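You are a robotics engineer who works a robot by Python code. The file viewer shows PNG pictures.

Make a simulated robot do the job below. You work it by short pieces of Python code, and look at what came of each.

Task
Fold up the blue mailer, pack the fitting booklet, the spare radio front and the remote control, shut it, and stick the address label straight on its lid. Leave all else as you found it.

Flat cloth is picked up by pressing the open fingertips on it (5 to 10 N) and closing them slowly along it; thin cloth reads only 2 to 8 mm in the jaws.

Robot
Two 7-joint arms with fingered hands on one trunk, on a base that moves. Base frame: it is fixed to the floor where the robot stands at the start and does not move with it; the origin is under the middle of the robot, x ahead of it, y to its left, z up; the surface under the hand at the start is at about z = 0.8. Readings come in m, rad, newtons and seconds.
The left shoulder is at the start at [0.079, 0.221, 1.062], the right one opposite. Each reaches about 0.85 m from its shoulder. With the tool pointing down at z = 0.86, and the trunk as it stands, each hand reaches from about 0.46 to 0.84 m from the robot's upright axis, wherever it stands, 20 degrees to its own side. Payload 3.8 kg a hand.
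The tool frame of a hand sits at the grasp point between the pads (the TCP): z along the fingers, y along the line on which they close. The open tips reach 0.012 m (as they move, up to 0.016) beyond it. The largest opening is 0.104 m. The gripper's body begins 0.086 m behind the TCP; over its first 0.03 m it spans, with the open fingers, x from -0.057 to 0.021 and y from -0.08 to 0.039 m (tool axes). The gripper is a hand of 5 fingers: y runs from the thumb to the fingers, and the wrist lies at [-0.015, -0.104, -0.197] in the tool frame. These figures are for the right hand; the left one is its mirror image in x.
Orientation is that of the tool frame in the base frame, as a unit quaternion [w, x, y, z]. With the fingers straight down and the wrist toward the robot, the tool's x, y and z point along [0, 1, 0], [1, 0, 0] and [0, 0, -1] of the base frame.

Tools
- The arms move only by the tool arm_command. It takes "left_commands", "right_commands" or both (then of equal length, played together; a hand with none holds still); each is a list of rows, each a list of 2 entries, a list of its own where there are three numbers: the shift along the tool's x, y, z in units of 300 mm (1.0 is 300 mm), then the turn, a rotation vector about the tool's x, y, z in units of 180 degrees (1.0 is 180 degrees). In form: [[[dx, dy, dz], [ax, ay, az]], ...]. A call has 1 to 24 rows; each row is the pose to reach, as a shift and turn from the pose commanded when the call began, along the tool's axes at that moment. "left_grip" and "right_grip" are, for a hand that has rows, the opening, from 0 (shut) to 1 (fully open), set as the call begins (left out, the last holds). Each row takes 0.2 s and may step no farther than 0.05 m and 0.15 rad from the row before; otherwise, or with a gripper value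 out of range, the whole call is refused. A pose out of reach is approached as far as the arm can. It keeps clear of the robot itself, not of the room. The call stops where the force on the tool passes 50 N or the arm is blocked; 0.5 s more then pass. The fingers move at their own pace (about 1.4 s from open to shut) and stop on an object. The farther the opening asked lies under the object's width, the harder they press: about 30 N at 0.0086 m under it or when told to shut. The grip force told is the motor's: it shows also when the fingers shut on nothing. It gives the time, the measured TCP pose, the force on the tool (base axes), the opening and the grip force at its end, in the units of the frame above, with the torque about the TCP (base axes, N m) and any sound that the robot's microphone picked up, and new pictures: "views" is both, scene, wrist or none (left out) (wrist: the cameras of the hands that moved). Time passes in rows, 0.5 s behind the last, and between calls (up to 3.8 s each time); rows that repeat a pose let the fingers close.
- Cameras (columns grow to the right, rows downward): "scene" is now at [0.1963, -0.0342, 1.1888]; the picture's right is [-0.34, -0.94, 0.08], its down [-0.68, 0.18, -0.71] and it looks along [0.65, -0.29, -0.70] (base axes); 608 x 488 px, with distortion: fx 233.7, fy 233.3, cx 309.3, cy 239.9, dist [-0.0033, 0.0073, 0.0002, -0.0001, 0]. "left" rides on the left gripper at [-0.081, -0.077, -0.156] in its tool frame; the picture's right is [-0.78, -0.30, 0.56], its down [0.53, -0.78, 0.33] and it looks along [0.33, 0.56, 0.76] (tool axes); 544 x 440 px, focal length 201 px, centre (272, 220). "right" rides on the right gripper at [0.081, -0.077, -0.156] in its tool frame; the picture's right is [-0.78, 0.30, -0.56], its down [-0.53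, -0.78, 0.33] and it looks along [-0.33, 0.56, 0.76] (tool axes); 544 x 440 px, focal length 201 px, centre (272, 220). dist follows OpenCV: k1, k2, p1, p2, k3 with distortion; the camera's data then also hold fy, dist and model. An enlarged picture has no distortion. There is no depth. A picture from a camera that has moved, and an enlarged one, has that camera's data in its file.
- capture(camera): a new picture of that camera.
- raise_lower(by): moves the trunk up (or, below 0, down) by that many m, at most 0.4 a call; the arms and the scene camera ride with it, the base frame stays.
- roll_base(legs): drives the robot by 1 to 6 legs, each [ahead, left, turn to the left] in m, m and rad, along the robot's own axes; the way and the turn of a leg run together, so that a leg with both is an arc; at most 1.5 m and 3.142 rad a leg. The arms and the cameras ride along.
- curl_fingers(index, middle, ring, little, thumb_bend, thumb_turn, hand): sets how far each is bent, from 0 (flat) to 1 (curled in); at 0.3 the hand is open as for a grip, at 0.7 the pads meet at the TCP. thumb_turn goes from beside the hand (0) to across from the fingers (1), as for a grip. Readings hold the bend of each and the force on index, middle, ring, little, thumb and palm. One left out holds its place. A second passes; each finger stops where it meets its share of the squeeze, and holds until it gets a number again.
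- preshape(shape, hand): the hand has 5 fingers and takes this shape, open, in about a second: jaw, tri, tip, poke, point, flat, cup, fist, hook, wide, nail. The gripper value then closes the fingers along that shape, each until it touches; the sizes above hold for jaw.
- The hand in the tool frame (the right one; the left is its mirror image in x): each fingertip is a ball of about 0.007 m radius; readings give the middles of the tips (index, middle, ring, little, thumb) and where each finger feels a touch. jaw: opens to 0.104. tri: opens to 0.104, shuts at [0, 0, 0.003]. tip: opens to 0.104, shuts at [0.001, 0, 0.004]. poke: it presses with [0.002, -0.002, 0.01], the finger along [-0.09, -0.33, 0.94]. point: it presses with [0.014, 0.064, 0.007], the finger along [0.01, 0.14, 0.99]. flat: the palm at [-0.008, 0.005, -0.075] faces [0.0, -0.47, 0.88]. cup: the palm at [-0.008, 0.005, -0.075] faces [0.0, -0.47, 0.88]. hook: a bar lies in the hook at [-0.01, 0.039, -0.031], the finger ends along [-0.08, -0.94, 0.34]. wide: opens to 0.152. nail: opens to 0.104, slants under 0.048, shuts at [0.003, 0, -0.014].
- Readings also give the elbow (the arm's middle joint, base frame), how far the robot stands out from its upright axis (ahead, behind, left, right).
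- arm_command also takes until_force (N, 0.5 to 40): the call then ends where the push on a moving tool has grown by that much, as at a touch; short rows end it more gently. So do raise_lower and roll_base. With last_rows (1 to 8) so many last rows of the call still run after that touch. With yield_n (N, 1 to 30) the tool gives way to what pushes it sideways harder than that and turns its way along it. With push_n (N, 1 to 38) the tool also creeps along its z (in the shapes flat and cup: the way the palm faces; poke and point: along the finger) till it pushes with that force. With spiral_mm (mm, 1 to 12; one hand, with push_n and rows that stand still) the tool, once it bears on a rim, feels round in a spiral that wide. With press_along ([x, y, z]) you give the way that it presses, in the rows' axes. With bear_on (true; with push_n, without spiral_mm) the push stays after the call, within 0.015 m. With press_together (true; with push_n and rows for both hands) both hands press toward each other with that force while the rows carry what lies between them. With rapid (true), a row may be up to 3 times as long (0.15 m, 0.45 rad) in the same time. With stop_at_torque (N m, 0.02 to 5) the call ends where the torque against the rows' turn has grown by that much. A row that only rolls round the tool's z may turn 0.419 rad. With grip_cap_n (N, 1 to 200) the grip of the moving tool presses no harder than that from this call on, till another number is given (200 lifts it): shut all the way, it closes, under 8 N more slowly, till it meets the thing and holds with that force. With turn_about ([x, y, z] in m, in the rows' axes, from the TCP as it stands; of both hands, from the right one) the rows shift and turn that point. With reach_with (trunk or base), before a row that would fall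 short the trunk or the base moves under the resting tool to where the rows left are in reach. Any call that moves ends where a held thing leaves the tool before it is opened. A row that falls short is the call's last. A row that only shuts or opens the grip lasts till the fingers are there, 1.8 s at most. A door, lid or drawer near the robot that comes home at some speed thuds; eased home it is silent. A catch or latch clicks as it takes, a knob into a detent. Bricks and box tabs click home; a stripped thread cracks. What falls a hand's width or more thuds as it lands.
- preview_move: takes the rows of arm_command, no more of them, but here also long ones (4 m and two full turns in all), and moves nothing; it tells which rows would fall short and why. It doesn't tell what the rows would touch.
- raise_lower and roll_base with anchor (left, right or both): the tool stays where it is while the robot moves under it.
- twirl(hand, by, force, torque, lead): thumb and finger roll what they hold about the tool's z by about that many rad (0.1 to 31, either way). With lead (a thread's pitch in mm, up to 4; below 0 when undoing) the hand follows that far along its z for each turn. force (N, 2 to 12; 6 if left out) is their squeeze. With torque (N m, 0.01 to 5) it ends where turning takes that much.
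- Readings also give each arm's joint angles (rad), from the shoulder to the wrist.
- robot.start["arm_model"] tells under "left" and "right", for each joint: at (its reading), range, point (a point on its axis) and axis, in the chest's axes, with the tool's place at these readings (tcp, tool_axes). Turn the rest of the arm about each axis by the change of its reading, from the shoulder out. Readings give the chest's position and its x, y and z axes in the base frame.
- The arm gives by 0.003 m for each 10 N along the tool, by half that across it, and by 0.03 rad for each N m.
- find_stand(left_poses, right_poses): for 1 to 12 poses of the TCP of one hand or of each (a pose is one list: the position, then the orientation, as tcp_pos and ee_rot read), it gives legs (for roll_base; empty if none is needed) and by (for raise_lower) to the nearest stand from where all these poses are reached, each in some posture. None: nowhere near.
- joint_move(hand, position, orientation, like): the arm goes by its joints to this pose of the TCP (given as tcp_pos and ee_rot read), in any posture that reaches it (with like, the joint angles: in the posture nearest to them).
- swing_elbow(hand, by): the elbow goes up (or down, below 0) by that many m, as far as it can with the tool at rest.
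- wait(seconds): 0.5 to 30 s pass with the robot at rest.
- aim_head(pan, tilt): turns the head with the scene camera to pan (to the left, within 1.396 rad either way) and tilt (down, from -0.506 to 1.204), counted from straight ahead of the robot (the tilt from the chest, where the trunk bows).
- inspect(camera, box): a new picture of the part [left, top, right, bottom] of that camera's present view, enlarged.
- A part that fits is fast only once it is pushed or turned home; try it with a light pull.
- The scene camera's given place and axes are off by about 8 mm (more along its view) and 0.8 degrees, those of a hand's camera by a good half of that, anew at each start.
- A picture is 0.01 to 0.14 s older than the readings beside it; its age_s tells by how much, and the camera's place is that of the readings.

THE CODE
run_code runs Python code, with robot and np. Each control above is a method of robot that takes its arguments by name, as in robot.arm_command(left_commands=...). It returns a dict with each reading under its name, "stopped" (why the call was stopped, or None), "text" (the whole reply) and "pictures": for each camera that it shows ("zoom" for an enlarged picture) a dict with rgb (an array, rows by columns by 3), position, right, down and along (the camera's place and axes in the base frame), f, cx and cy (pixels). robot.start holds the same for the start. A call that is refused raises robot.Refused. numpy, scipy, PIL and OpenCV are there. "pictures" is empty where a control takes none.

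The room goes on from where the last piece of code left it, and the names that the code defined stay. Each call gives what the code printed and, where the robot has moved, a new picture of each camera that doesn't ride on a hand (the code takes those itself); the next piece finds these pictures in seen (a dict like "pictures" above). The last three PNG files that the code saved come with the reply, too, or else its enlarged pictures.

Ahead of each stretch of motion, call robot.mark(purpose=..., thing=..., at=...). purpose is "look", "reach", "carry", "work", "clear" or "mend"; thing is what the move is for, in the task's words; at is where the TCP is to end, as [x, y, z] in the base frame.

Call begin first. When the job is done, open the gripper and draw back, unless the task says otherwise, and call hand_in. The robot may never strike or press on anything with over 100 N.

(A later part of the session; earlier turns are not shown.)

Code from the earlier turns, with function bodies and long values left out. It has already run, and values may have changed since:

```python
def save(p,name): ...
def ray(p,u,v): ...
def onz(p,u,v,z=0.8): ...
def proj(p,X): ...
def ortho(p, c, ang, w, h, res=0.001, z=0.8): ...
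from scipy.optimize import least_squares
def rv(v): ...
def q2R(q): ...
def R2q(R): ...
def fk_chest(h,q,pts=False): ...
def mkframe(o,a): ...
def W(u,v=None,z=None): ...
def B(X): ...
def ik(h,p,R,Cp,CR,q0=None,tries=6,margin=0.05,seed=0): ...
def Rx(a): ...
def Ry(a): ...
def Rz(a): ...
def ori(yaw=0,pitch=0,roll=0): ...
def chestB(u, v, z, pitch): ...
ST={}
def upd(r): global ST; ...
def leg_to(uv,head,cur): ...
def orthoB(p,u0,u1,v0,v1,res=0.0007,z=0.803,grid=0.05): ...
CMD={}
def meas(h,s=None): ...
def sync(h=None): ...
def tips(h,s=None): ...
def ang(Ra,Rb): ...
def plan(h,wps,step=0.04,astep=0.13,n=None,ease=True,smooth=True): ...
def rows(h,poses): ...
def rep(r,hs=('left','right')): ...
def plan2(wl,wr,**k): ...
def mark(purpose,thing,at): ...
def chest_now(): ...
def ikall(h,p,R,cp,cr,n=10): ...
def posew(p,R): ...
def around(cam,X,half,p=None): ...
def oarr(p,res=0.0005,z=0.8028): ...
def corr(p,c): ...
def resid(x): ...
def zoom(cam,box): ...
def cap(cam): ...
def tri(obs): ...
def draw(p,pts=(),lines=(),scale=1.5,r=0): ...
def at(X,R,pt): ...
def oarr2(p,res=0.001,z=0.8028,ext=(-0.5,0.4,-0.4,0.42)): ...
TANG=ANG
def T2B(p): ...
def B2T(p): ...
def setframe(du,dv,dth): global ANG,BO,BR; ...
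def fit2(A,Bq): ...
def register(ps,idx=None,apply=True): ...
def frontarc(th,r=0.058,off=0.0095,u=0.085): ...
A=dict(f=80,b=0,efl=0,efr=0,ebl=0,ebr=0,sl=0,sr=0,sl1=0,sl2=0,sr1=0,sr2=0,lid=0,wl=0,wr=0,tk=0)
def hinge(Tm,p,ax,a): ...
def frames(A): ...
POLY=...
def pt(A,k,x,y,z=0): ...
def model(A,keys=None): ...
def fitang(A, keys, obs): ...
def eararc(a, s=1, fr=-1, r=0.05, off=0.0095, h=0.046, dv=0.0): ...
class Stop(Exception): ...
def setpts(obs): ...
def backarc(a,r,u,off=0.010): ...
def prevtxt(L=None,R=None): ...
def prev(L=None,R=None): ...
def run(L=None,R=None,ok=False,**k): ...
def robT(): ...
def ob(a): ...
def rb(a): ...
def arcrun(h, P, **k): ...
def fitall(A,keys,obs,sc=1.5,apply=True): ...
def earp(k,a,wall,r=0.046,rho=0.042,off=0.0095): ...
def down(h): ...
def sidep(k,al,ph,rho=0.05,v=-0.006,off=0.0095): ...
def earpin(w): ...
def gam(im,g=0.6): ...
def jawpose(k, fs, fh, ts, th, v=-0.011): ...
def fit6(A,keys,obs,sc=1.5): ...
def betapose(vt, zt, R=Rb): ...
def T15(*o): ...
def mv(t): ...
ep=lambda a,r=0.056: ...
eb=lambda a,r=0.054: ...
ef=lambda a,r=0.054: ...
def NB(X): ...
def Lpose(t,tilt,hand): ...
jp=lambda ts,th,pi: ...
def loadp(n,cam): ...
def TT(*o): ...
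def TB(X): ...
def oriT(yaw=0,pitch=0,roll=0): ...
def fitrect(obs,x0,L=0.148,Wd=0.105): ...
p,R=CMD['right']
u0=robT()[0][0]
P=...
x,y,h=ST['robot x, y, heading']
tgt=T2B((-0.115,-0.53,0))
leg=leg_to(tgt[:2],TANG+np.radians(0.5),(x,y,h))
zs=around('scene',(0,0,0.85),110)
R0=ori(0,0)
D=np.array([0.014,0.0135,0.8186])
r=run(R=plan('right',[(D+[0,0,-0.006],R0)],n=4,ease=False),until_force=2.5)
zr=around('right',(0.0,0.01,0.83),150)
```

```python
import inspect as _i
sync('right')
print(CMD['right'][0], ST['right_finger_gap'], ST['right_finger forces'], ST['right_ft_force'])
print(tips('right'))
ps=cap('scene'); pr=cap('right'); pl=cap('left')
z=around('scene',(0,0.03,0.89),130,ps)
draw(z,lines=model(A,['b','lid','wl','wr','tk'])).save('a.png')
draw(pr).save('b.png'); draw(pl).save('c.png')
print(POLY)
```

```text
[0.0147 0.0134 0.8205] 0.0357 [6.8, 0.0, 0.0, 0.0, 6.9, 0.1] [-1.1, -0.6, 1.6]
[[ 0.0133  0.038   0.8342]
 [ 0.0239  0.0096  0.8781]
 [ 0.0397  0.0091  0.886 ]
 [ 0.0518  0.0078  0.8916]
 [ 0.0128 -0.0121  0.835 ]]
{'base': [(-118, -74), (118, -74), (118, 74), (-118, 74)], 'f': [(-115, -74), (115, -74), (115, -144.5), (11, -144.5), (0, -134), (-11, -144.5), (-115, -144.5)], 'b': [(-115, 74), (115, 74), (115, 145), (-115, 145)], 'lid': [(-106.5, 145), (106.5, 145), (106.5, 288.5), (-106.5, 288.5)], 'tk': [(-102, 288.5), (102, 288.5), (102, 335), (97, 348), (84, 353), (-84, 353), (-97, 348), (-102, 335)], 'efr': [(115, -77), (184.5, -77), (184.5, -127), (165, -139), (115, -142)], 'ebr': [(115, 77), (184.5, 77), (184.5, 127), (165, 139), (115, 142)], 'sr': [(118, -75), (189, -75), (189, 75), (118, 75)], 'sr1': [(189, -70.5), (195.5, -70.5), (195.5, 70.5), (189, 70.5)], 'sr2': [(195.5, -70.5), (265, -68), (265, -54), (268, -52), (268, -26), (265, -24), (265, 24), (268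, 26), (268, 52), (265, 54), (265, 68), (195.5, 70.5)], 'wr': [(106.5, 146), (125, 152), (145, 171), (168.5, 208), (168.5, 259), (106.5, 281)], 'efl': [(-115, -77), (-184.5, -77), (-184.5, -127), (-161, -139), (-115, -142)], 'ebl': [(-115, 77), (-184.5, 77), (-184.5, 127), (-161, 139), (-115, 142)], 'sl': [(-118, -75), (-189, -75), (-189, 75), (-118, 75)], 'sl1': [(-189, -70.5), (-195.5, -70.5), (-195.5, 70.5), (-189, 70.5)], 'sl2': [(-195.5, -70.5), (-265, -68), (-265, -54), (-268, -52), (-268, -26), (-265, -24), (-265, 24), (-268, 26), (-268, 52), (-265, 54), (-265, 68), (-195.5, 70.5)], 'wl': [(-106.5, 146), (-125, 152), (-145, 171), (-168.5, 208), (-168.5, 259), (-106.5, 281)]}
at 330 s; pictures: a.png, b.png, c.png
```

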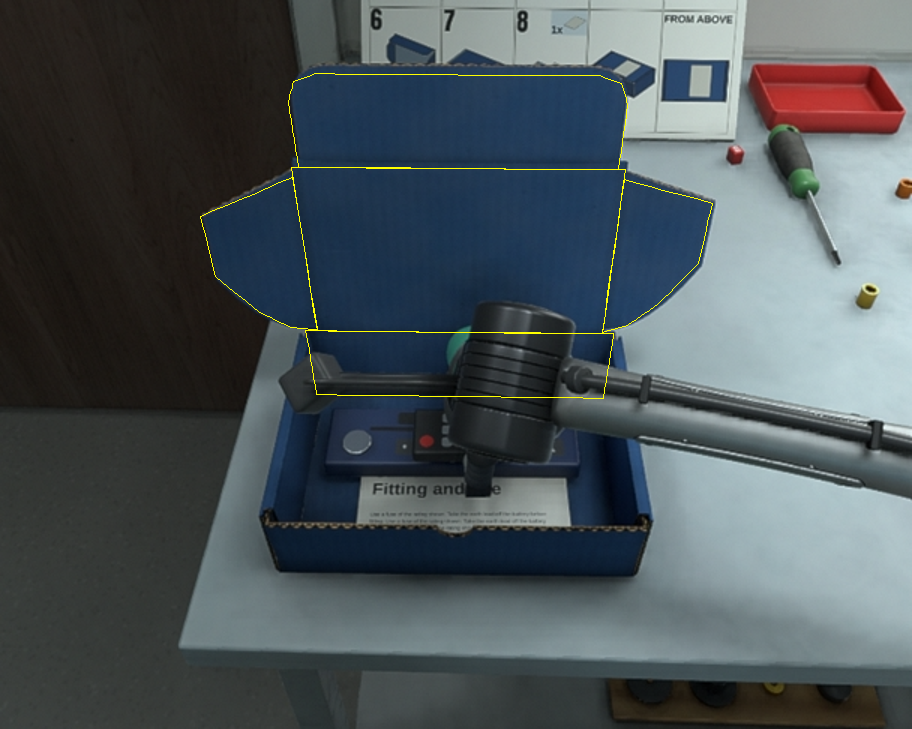

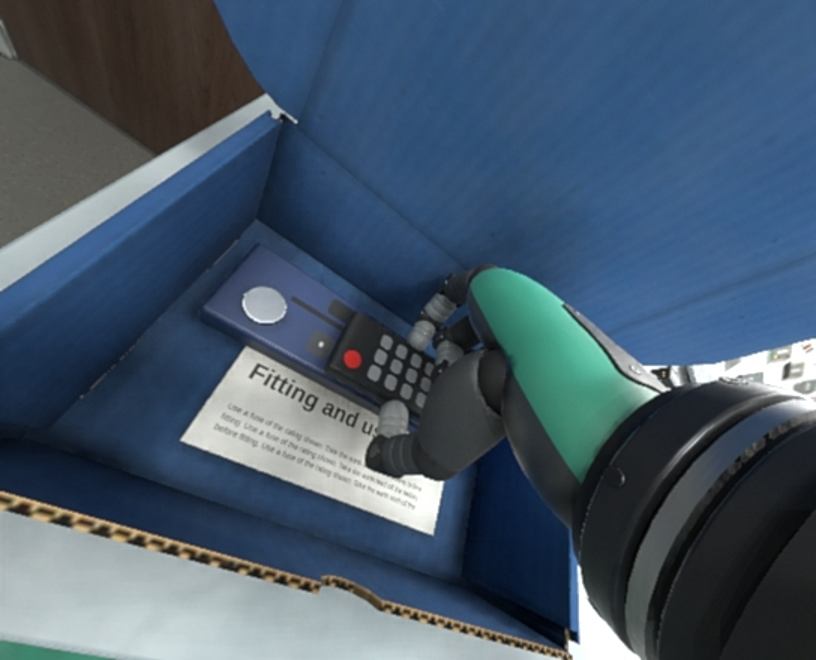

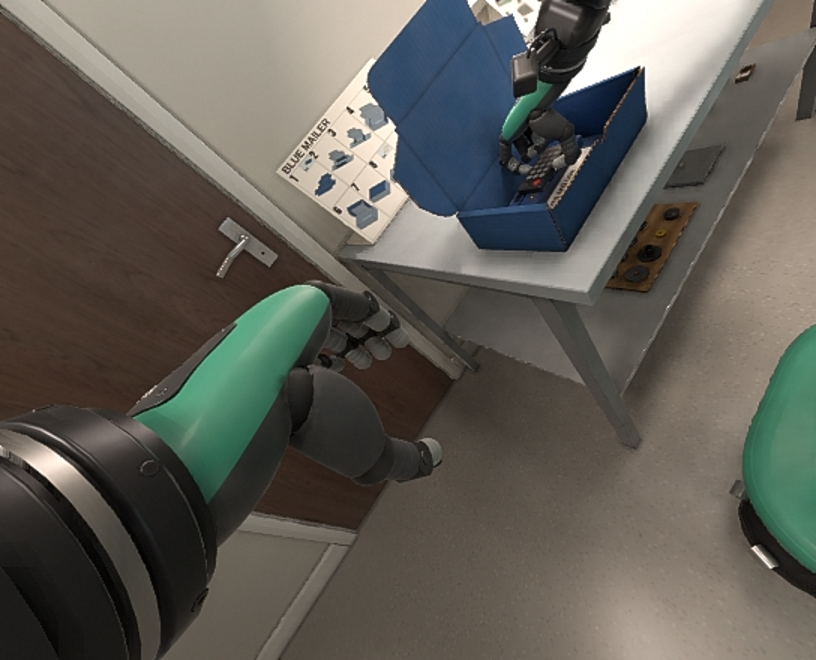

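```python
SG={'left':-1,'right':1}
def flatR(n,f):
    n=np.array(n,float);n/=np.linalg.norm(n);f=np.array(f,float);f-=n*(f@n);f/=np.linalg.norm(f)
    c,s=0.882,0.471
    y=-s*n+c*f;z=c*n+s*f;y/=np.linalg.norm(y);z/=np.linalg.norm(z)
    return np.stack([np.cross(y,z),y,z],1)
def padR(h,alpha,toe,roll=0):
    a,t,r=np.radians([alpha,toe,roll]);n0=np.array([-SG[h],0,0.]);f0=np.array([0,np.sin(a),-np.cos(a)]);w=np.array([0,np.cos(a),np.sin(a)])
    f=f0*np.cos(t)+n0*np.sin(t);n=n0*np.cos(t)-f0*np.sin(t);n=n*np.cos(r)-w*np.sin(r)
    return flatR(n,f)
FT=np.array([[0.012,0.096,-0.025],[-0.010,0.106,-0.019],[-0.032,0.097,-0.024],[-0.054,0.076,-0.036],[0.040,0.056,-0.047]])
def ft(h,i=1): return FT[i]*[SG[h],1,1]
print('hinge',pt(A,'lid',0,0.145),'tuck hinge',pt(A,'lid',0,0.2885),'tip',pt(A,'tk',0,0.353))
print('wr',pt(A,'wr',0.1685,0.245),'wl',pt(A,'wl',-0.1685,0.245))
print('chest',B(ST['chest position']), ST['trunk travel left (down, up)'])
for yaw in (0,15,30):
    R=ori(yaw,13)
    P=plan('right',[((0.0147,0.005,0.90),ori(0,0)),((0.0,-0.04,1.07),R),at((0,0.11,1.10),R,ft('right')),at((0,0.04,1.02),R,ft('right'))])
    print(yaw,prevtxt(R=P))
for al,toe in ((60,15),(50,15),(40,15),(30,15)):
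    out={}
    for h in SG:
        s=SG[h];R=padR(h,al,toe)
        w=[((0.0147,0.005,0.92),ori(0,0))] if h=='right' else []
        out[h]=w+[at((s*0.19,0.11,0.97),R,ft(h)),at((s*0.115,0.05,0.97),R,ft(h)),at((s*0.113,-0.025,0.905),R,ft(h))]
    L,Rr=plan2(out['left'],out['right'])
    print(al,toe,prevtxt(L,Rr))
```

```text
hinge [0.     0.0784 0.8723] tuck hinge [0.     0.0873 1.0155] tip [0.     0.0913 1.0799]
wr [0.1681 0.0912 0.9717] wl [-0.167   0.0709  0.9729]
chest [ 0.0078 -0.4792  1.1951] [-0.266, 0.19]
0 every row is in reach
15 every row is in reach
30 every row is in reach
60 15 every row is in reach
50 15 every row is in reach
40 15 every row is in reach
30 15 every row is in reach
at 330 s; pictures: scene
```

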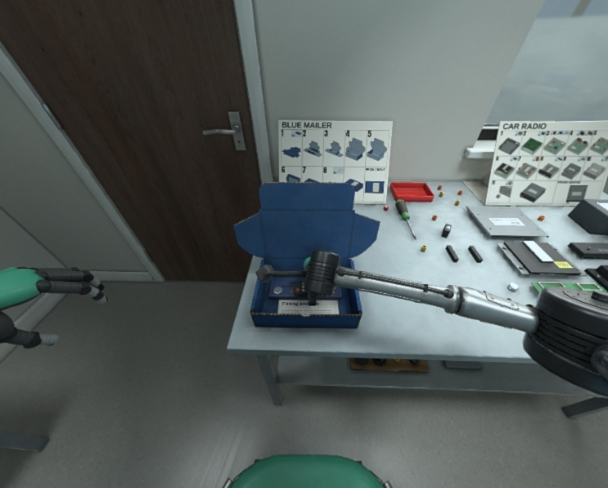

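```python
mark('clear','remote control',(0.005,-0.04,1.075))
p0,R0=CMD['right']
P=[(p0,R0)]*2+plan('right',[((0.0147,0.012,0.85),R0),((0.0147,0.0,0.91),R0),((0.005,-0.04,1.075),ori(0,13))])
arcrun('right',P,rg=0.47)
upd(robot.preshape(shape='flat',hand='right'))
print(tips('right')); print(ST['right_fingertips'],ST['right_bend'])
pr=cap('right'); pl=cap('left'); ps=cap('scene')
draw(pr,lines=model(A,['lid','wl','wr','tk'])).save('a.png')
z=around('left',(0,0.03,0.97),130,pl); draw(z,lines=model(A,['lid','wl','wr','tk'])).save('b.png')
z2=around('scene',(0,0.03,0.89),130,ps); draw(z2).save('c.png')
```

```text
t 332.9 stopped: None
  left tcp [-0.374  -0.1495  0.9684] err [-0.7 -0.4  0.2] 0.004 F [ 0.3 -0.1 -0.1] gap 0.0638 gf 0.1 ff [0.0, 0.1, 0.0, 0.1, 0.0, 0.0]
  right tcp [ 0.0022 -0.0404  1.0774] err [-2.8 -0.4  2.4] 0.003 F [-0.3  0.6  0.2] gap 0.049 gf 0.0 ff [0.0, 0.0, 0.0, 0.0, 0.0, 0.1]
  > right joints allow a turn about the tool's z of: [2.094, -4.363]
[[-0.0081  0.0465  1.1157]
 [ 0.0132  0.0542  1.1103]
 [ 0.0354  0.0462  1.1143]
 [ 0.0584  0.021   1.1185]
 [-0.0456  0.0014  1.1325]]
[[0.0107, 0.093, -0.0208], [-0.0106, 0.0993, -0.0138], [-0.0328, 0.0925, -0.0195], [-0.0559, 0.0689, -0.0292], [0.048, 0.0527, -0.0474]] [0.03, 0.06, 0.04, 0.12, 0.33, 0.09]
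at 334 s; pictures: scene, a.png, b.png, c.png
```

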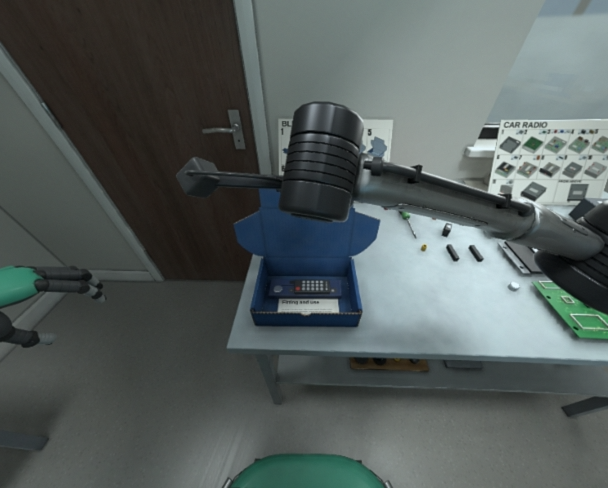

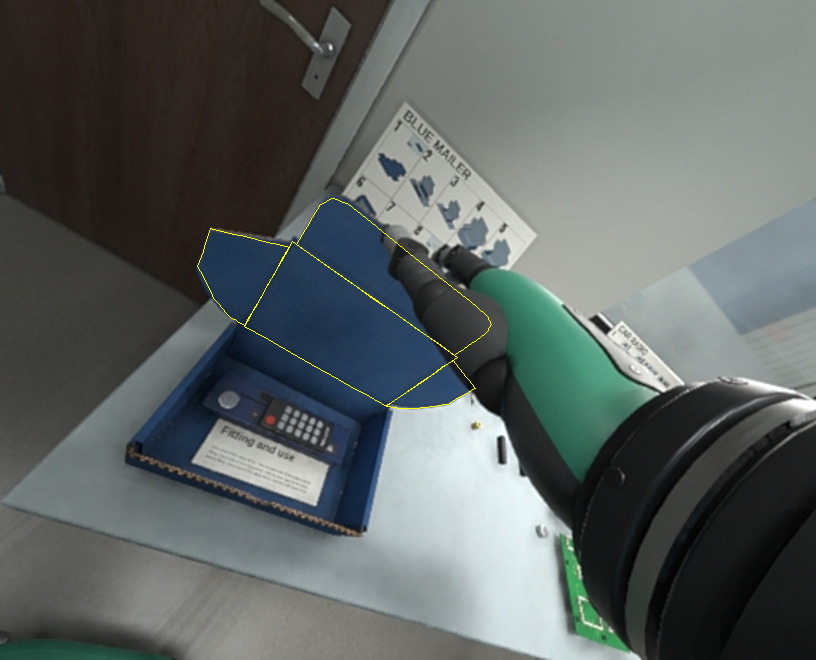

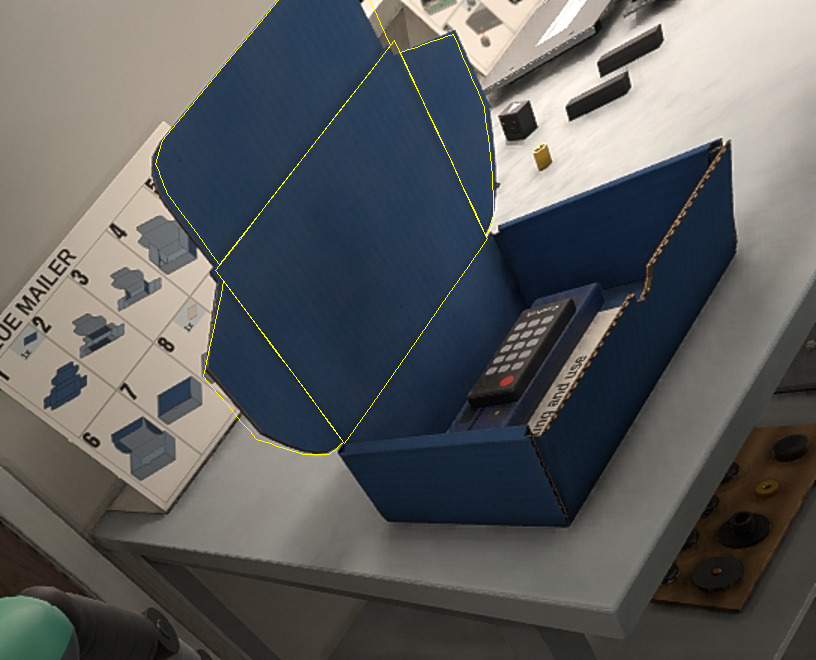

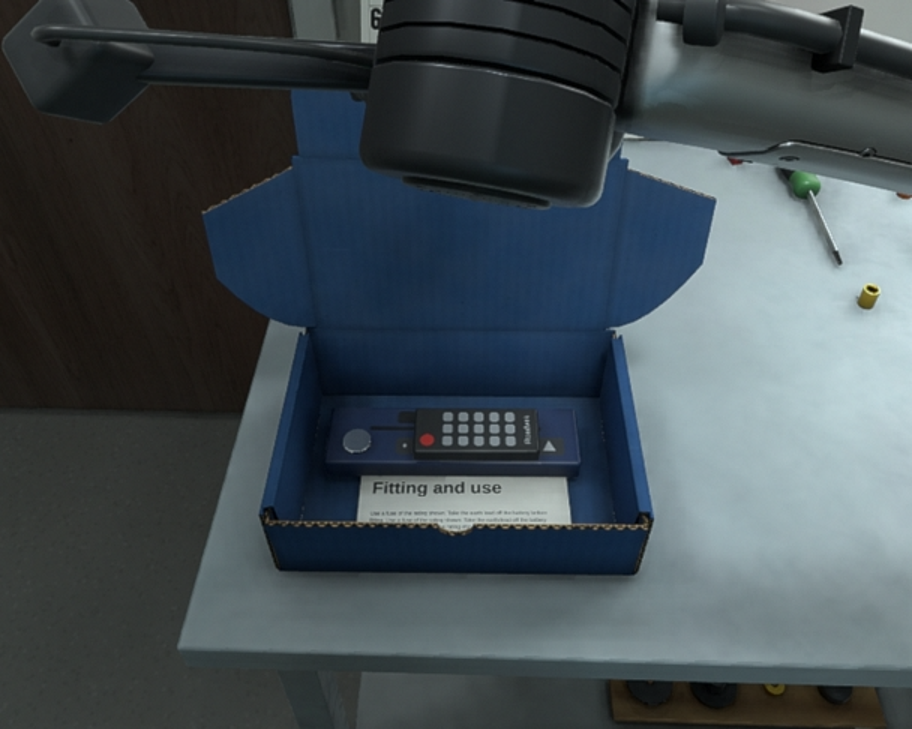

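```python
zl=around('left',pt(A,'lid',0,0.255),100,pl); 
im=draw(zl,scale=1.5); im.save('a.png')
zr=around('right',pt(A,'lid',0,0.255),130,pr); draw(zr).save('b.png')
```

```text
at 334 s; pictures: a.png, b.png
```

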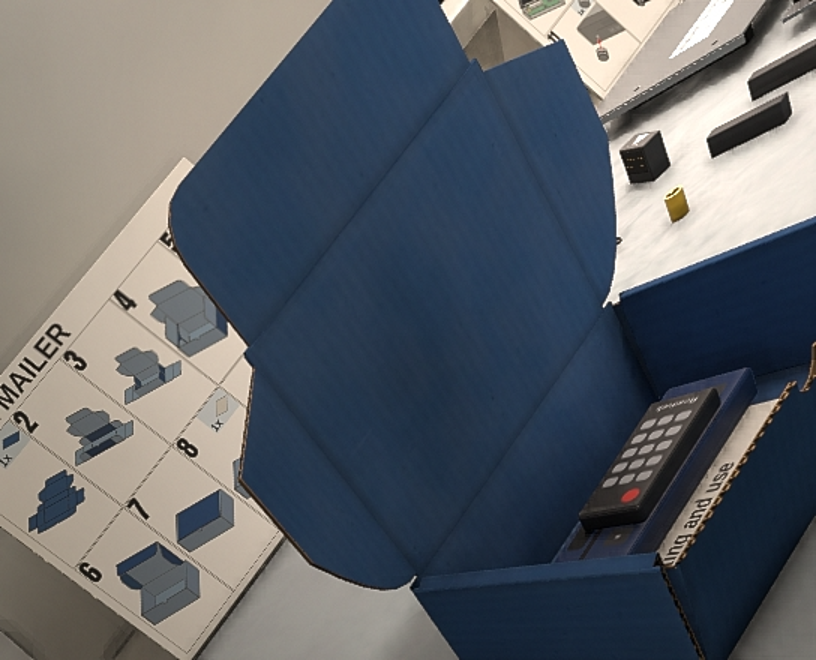

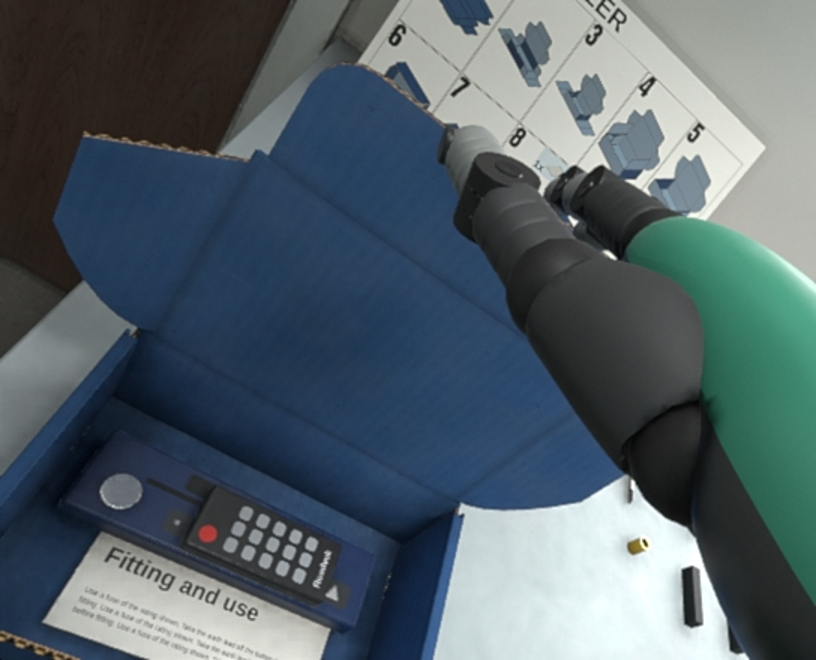

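```python
obs=[(zl,241,483,'wl',-168.5,259),(zl,313,567,'wl',-168.5,208),(zl,247,353,'lid',-106.5,288.5),(zl,474,60,'lid',106.5,288.5),(zl,563,40,'wr',168.5,259),(zl,606,130,'wr',168.5,208),
(zl,415,580,'lid',-106.5,145),(zl,608,303,'lid',106.5,145),(zl,185,185,'tk',-84,353),
(zr,84,133,'wl',-168.5,259),(zr,54,216,'wl',-168.5,208),(zr,257,151,'lid',-106.5,288.5),(zr,583,501,'wr',145,171),
(z2,203,213,'wl',-168.5,259),(z2,217,274,'wl',-168.5,208),(z2,716,198,'wr',168.5,259),(z2,703,263,'wr',168.5,208),(z2,294,158,'lid',-106.5,288.5),(z2,626,159,'lid',106.5,288.5),
(z2,269,522,'f',-115,-144.5),(z2,644,526,'f',115,-144.5)]
fitall(A,['lid','wl','wr','tk'],obs)
draw(zl,lines=model(A,['f','b','lid','wl','wr','tk'])).save('a.png');draw(zr,lines=model(A,['f','b','lid','wl','wr','tk'])).save('b.png')
print('hinge',pt(A,'lid',0,0.145),'tuck hinge',pt(A,'lid',0,0.2885),'tip',pt(A,'tk',0,0.353))
print('wr',pt(A,'wr',0.1685,0.245),'wl',pt(A,'wl',-0.1685,0.245))
print(CMD)
```

```text
[1.1 2.2 0.2] {'lid': -2.0, 'wl': 18.2, 'wr': 0.7, 'tk': 7.4} res mm [ -1.4   0.7  -2.4  -0.7  -0.5   0.9   0.2   0.5  -0.1   1.   -0.2   3.5   1.7  -2.7  -3.5   4.6  -0.7  -0.9   2.2   1.2   2.6   0.6   2.1   1.9
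 -43.9   7.3  -0.1   1.1   0.3   2.2  -0.4   3.1  -0.7   1.2  -0.2   1.4   0.2   2.1  -1.9  -0.3   1.6  -0.3]
box in table frame [-0.1156 -0.0573] 0.7992057983229846
hinge [0.     0.0784 0.8723] tuck hinge [0.     0.0923 1.0151] tip [0.     0.0903 1.0796]
wr [0.1685 0.0874 0.9719] wl [-0.1654  0.0688  0.9737]
{'left': (array([-0.3748, -0.1502,  0.9682]), array([[-0.8158,  0.5588,  0.1486],
       [ 0.5783,  0.7878,  0.2121],
       [ 0.0014,  0.259 , -0.9659]])), 'right': (array([ 0.0038, -0.0422,  1.075 ]), array([[-1.    ,  0.0028,  0.0006],
       [ 0.0028,  0.9744,  0.225 ],
       [-0.    ,  0.225 , -0.9744]]))}
at 334 s; pictures: a.png, b.png
```

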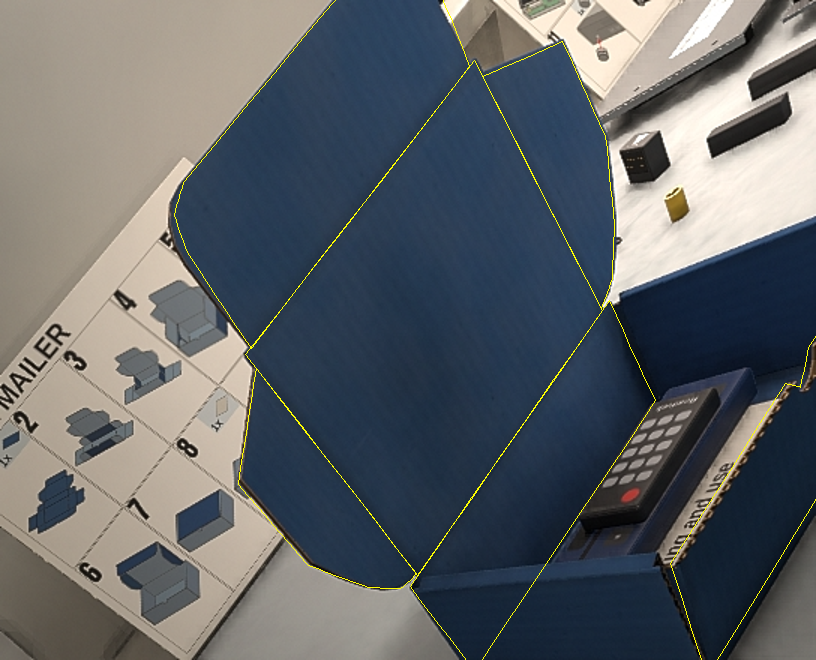

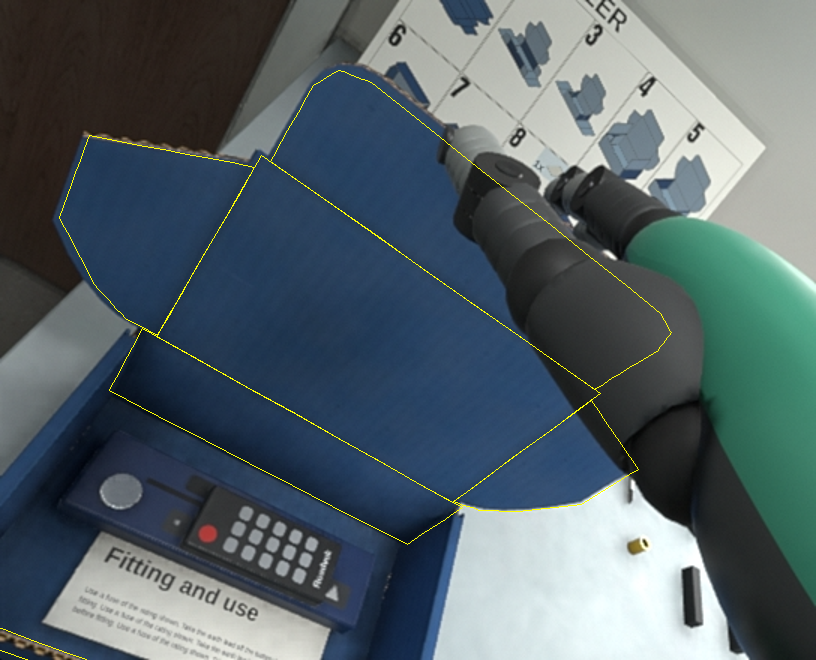

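```python
Rt=ori(0,13);H=pt(A,'lid',0,0.2885)
def Mt(psi):
    a=np.radians(psi);D=np.array([0,-np.sin(a),np.cos(a)]);N=np.array([0,np.cos(a),np.sin(a)])
    if psi<66: return H+0.0645*D+0.0015*N+np.array([0,0.0203,-0.0013])
    return H+0.0454*D+0.0085*N
mark('reach','blue mailer tuck flap',at(Mt(2)+[0,0,0.003],Rt,ft('right'))[0])
P=plan('right',[at(Mt(2)+[0,-0.004,0.02],Rt,ft('right')),at(Mt(2)+[0,0.001,0.004],Rt,ft('right'))],step=0.02)
run(R=P,quiet=True)
mark('work','blue mailer tuck flap',at(Mt(96),Rt,ft('right'))[0])
P=[at(Mt(x)+[0,0,-0.001],Rt,ft('right')) for x in (6,13,21,30,40,50)]
run(R=P)
print(tips('right'),Mt(50))
pl=cap('left');zl=around('left',pt(A,'lid',0,0.30),110,pl);a=dict(A);a['tk']=55.6
draw(zl,lines=model(a,['lid','wl','wr','tk'])).save('a.png')
```

```text
t 337.0 stopped: None
  left tcp [-0.3752 -0.1516  0.9687] err [-0.5 -1.4  0.5] 0.002 F [-0.4  0.3 -0.4] gap 0.0638 gf 0.0 ff [0.0, 0.0, 0.1, 0.0, 0.1, 0.0]
  right tcp [-0.0124 -0.0367  1.0224] err [-2.4 -1.9  9.4] 0.045 F [ 1.4 -1.9 14.5] gap 0.0 gf 0.0 ff [4.4, 2.7, 6.2, 0.0, 0.1, 0.0]
  > right_touch: [[0.0112, 0.0852, -0.0332], [-0.0104, 0.086, -0.0336], [-0.0317, 0.0861, -0.0334], -, -]
  > right joints allow a turn about the tool's z of: [1.396, -4.363]
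[[-0.0231  0.051   1.0757]
 [-0.0004  0.0606  1.071 ]
 [ 0.0214  0.052   1.0734]
 [ 0.0434  0.0268  1.0787]
 [-0.0532  0.0051  1.0836]] [0.     0.0642 1.0564]
at 337 s; pictures: scene, a.png
```

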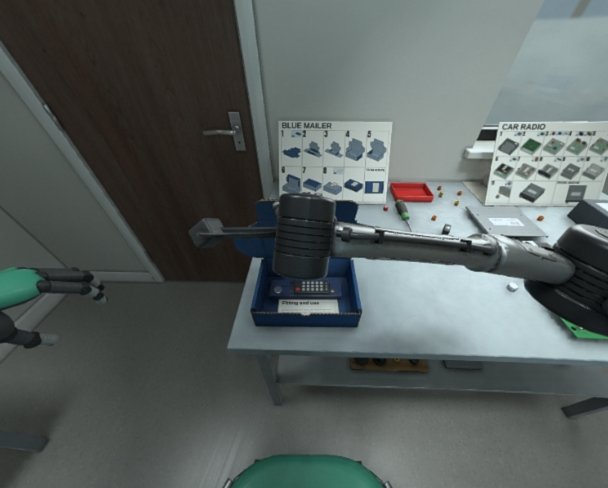

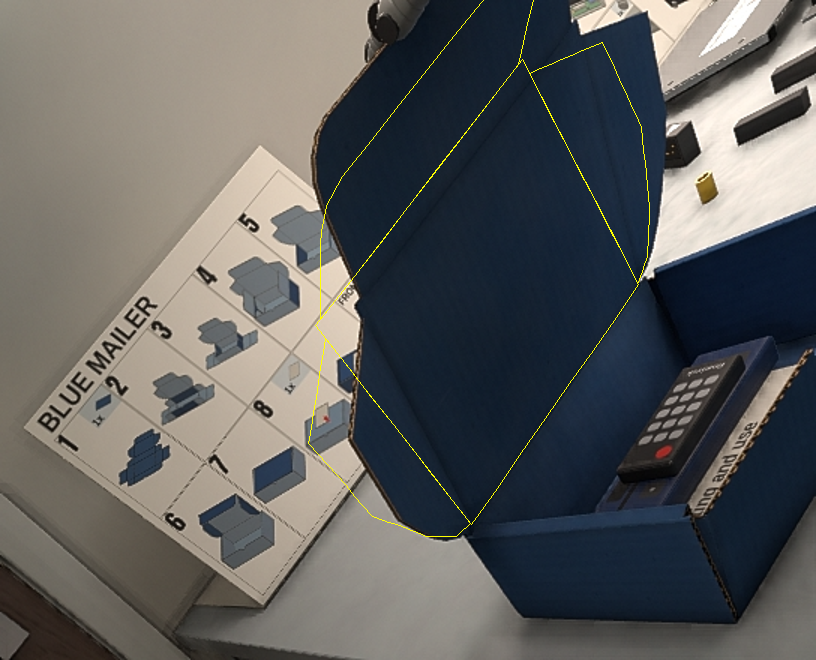

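```python
pl=cap('left');pr=cap('right');ps=cap('scene')
zl=around('left',pt(A,'lid',0,0.28)+[0,-0.03,0],120,pl);draw(gam(zl) if False else zl).save('a.png')
zr=around('right',pt(A,'lid',0,0.26)+[0,-0.03,0],200,pr);draw(zr).save('b.png')
```

```text
at 337 s; pictures: a.png, b.png
```

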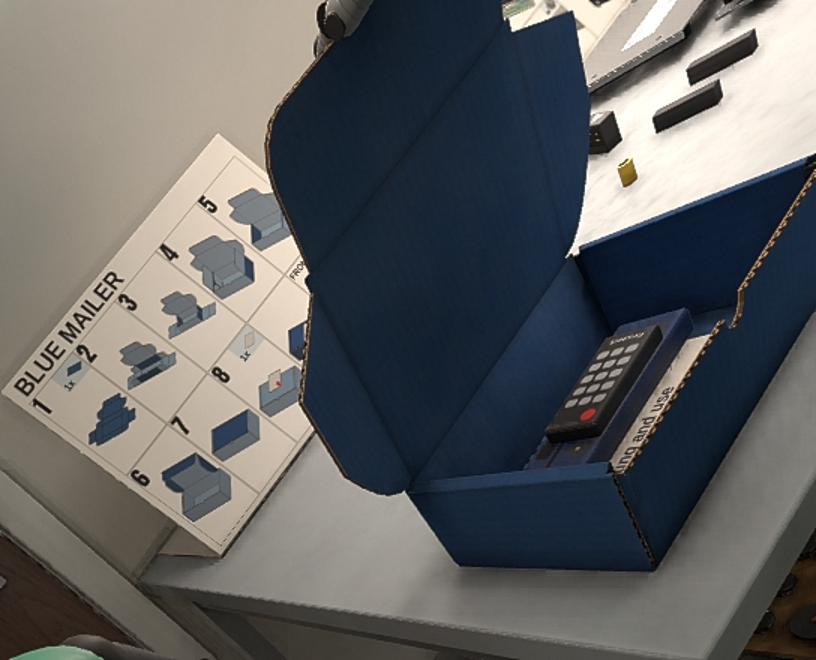

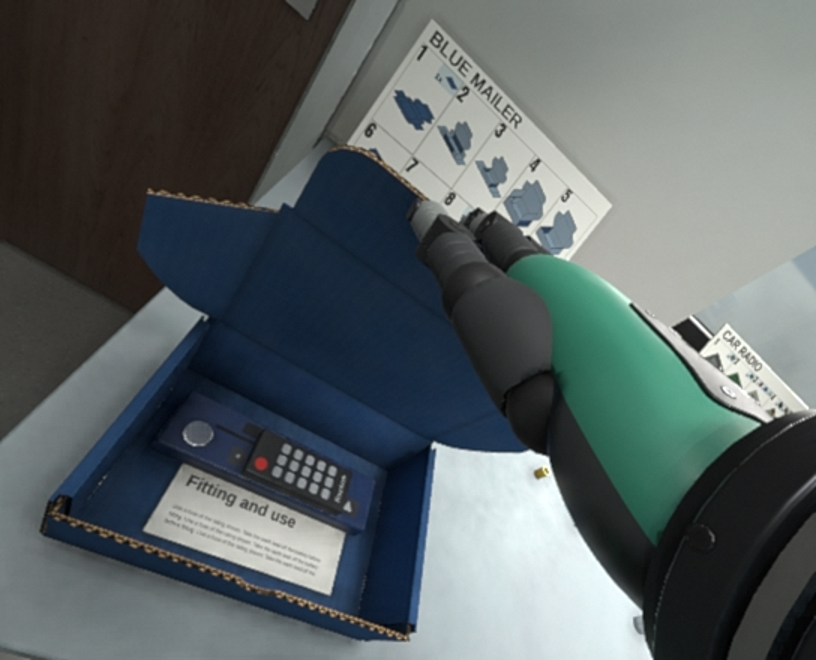

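```python
obs=[(zl,301,401,'wl',-168.5,259),(zl,347,476,'wl',-168.5,208),(zl,308,279,'lid',-106.5,288.5),(zl,505,19,'lid',106.5,288.5),(zl,572,12,'wr',168.5,259),(zl,590,108,'wr',168.5,208),
(zl,410,485,'lid',-106.5,145),(zl,568,257,'lid',106.5,145),(zl,281,108,'tk',-84,353),(zl,268,153,'tk',-102,335),
(zr,148,190,'wl',-168.5,259),(zr,138,249,'wl',-168.5,208),(zr,284,204,'lid',-106.5,288.5),(zr,358,149,'tk',-84,353)]
a=dict(A);
def fitang(A,keys,obs,sc=1.5):
    def f(x):
        a=dict(A);a.update(zip(keys,x));out=[]
        for p,u,v,k,X,Y in obs:
            Q=W(pt(a,k,X/1000,Y/1000))
            out+=list((proj(p,Q)[0]-[(u+.5)/sc-.5,(v+.5)/sc-.5])/p['f']*abs((Q-p['position'])@p['along'])*1000)
        return np.array(out)
    s=least_squares(f,[A[k] for k in keys],loss='soft_l1');a=dict(A);a.update(zip(keys,s.x));print({k:round(float(a[k]),1) for k in keys},np.round(s.fun,1));return a
a=fitang(A,['lid','wl','wr','tk'],obs)
p,R=meas('right');T=p+R@np.array([-0.0104,0.086,-0.0336]);print('touch',T,'tip model',pt(a,'tk',0,0.353),'H',pt(a,'lid',0,0.2885))
draw(zl,lines=model(a,['lid','wl','wr','tk'])).save('a.png')
print(ST['right_torque'],ST['right_bend'],ST['right_fingertips'],ST['right_joint angles'])
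```

```text
{'lid': 13.0, 'wl': 20.1, 'wr': 1.0, 'tk': 9.2} [ 0.2  2.5 -0.9  0.8 -0.5  1.2  1.1  1.3  0.2  0.7 -0.3 -1.6  1.5 -2.8 -2.2  3.1 -0.8  2.5  3.2 14.1  0.9  3.   0.8  0.9  0.9  2.4  5.4  6.1]
touch [-0.0015  0.037   1.0778] tip model [0.     0.0344 1.075 ] H [0.     0.055  1.0138]
[-0.54, -1.06, -0.04] [0.0, 0.0, 0.0, 0.0, 0.32, 0.0] [[0.0113, 0.0987, -0.0278], [-0.0114, 0.1069, -0.0207], [-0.0332, 0.0993, -0.0253], [-0.0554, 0.0766, -0.0372], [0.0411, 0.0565, -0.0478]] [1.365, 0.442, -1.353, 2.187, 0.45, -1.808, 1.47]
at 337 s; pictures: a.png
```

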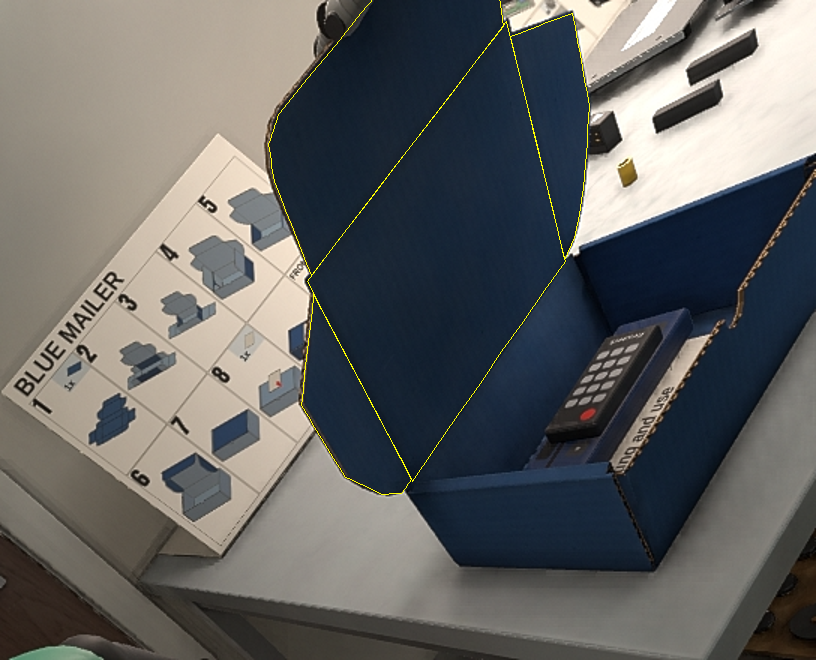

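```python
RL=ori(-50,24)
FTL=FT*[-1,1,1]
def lpose(vmax,u=-0.04,z=0.966):
    off=(FTL-FTL[1])@RL.T
    return at((u,vmax-0.0085-off[:4,1].max(),z),RL,ft('left'))
print((FTL-FTL[1])@RL.T)
vnow=pt(a,'lid',0,0.145+0.096)[1]
P=plan('left',[(lpose(vnow-0.04,u=-0.09)[0],RL),lpose(vnow-0.004)])
P2=P+plan('left',[lpose(0.0845)],n=2)[-1:]
print(prevtxt(L=P2,R=[at(Mt(96),Rt,ft('right'))]))
print('cam L',lpose(0.0845)[0]+RL@[-0.081,-0.077,-0.156],'cam R',at(Mt(96),Rt,ft('right'))[0]+Rt@[0.081,-0.077,-0.156], lpose(0.0845)[0])
```

```text
[[ 0.0053 -0.0243  0.0014]
 [ 0.      0.      0.    ]
 [-0.022   0.0103  0.0009]
 [-0.0546  0.0116  0.0033]
 [-0.0116 -0.075   0.0052]]
every row is in reach
cam L [-0.1523 -0.1486  1.0167] cam R [-0.091  -0.1628  1.1111] [-0.1018 -0.0006  0.9055]
at 337 s; pictures: scene
```

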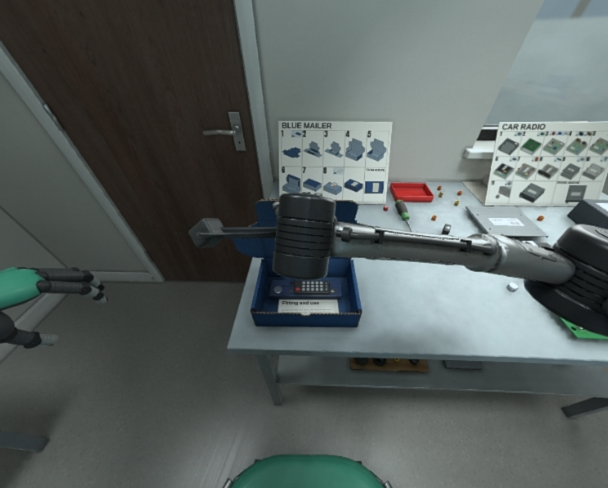

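```python
mark('reach','blue mailer lid',lpose(vnow-0.003)[0])
upd(robot.preshape(shape='flat',hand='left'))
P=plan('left',[(lpose(vnow-0.045,u=-0.10)[0],RL),lpose(vnow-0.004)])
run(L=P,quiet=True)
mark('work','blue mailer lid',lpose(0.082)[0])
run(L=plan('left',[lpose(0.082)],n=4,ease=False),until_force=8)
pl=cap('left');pr=cap('right');ps=cap('scene')
draw(pl).save('a.png');draw(pr).save('b.png')
```

```text
t 342.3 stopped: None
  left tcp [-0.102  -0.0029  0.9052] err [-0.2  0.2 -0.3] 0.004 F [ 0.1 -2.2  0. ] gap 0.0 gf 0.1 ff [0.1, 0.1, 2.6, 0.0, 0.0, 0.0]
  right tcp [-0.0126 -0.0351  1.0196] err [-2.6 -0.3  6.6] 0.029 F [-2.3 -1.1  8.1] gap 0.0 gf 0.1 ff [4.0, 0.0, 0.1, 5.8, 0.1, 0.0]
  > left_touch: [-, -, [0.036, 0.1038, -0.0216], -, -]
  > right_touch: [[0.0118, 0.0841, -0.032], -, -, [-0.0538, 0.0764, -0.0324], -]
  > left joints allow a turn about the tool's z of: [2.967, -1.222]
at 342 s; pictures: scene, a.png, b.png
```

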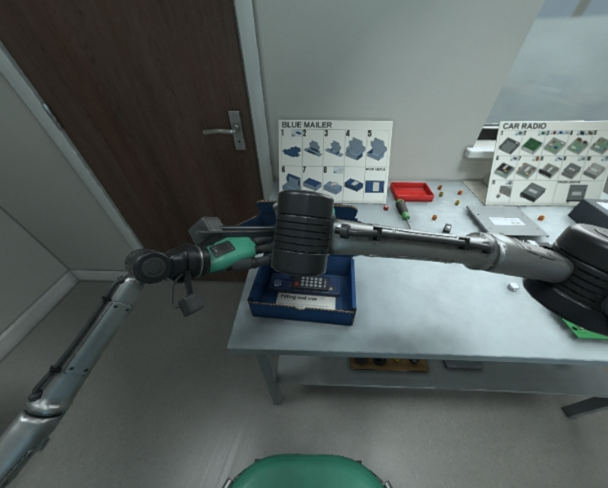

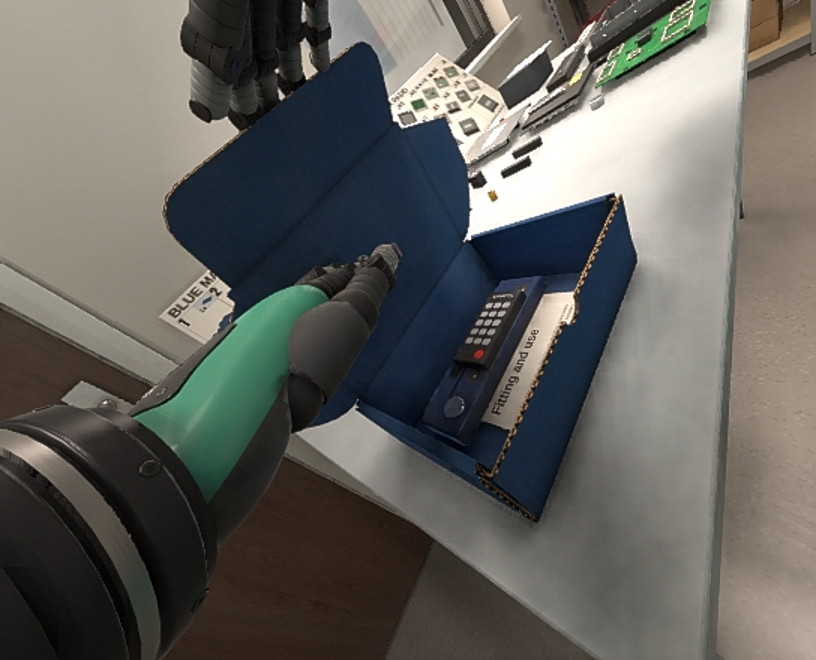

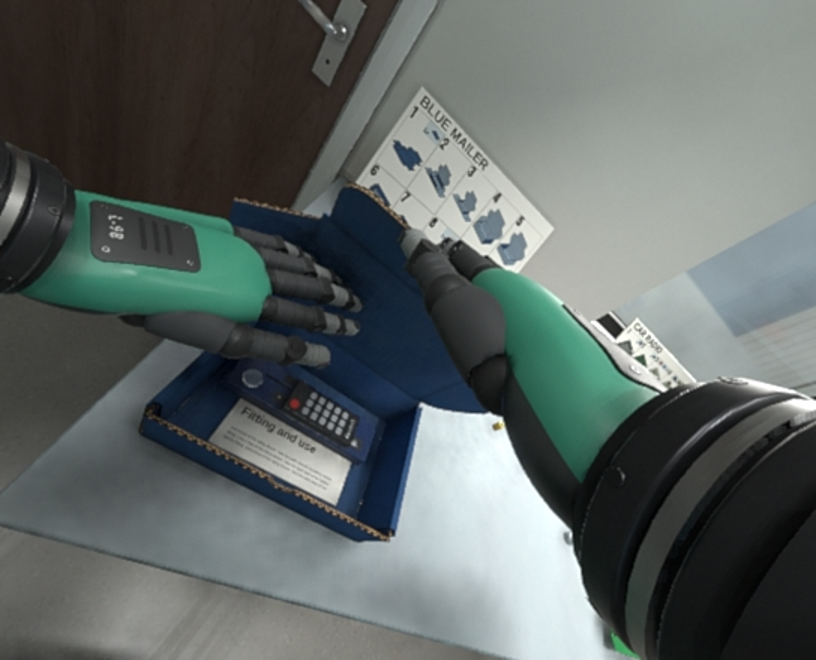

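```python
zs=around('scene',(0,0.0,0.88),100,ps);gam(draw(zs),0.8).save('c.png')
gam(draw(pl),0.75).save('a.png');gam(draw(pr),0.75).save('b.png')
```

```text
at 342 s; pictures: c.png, a.png, b.png
```

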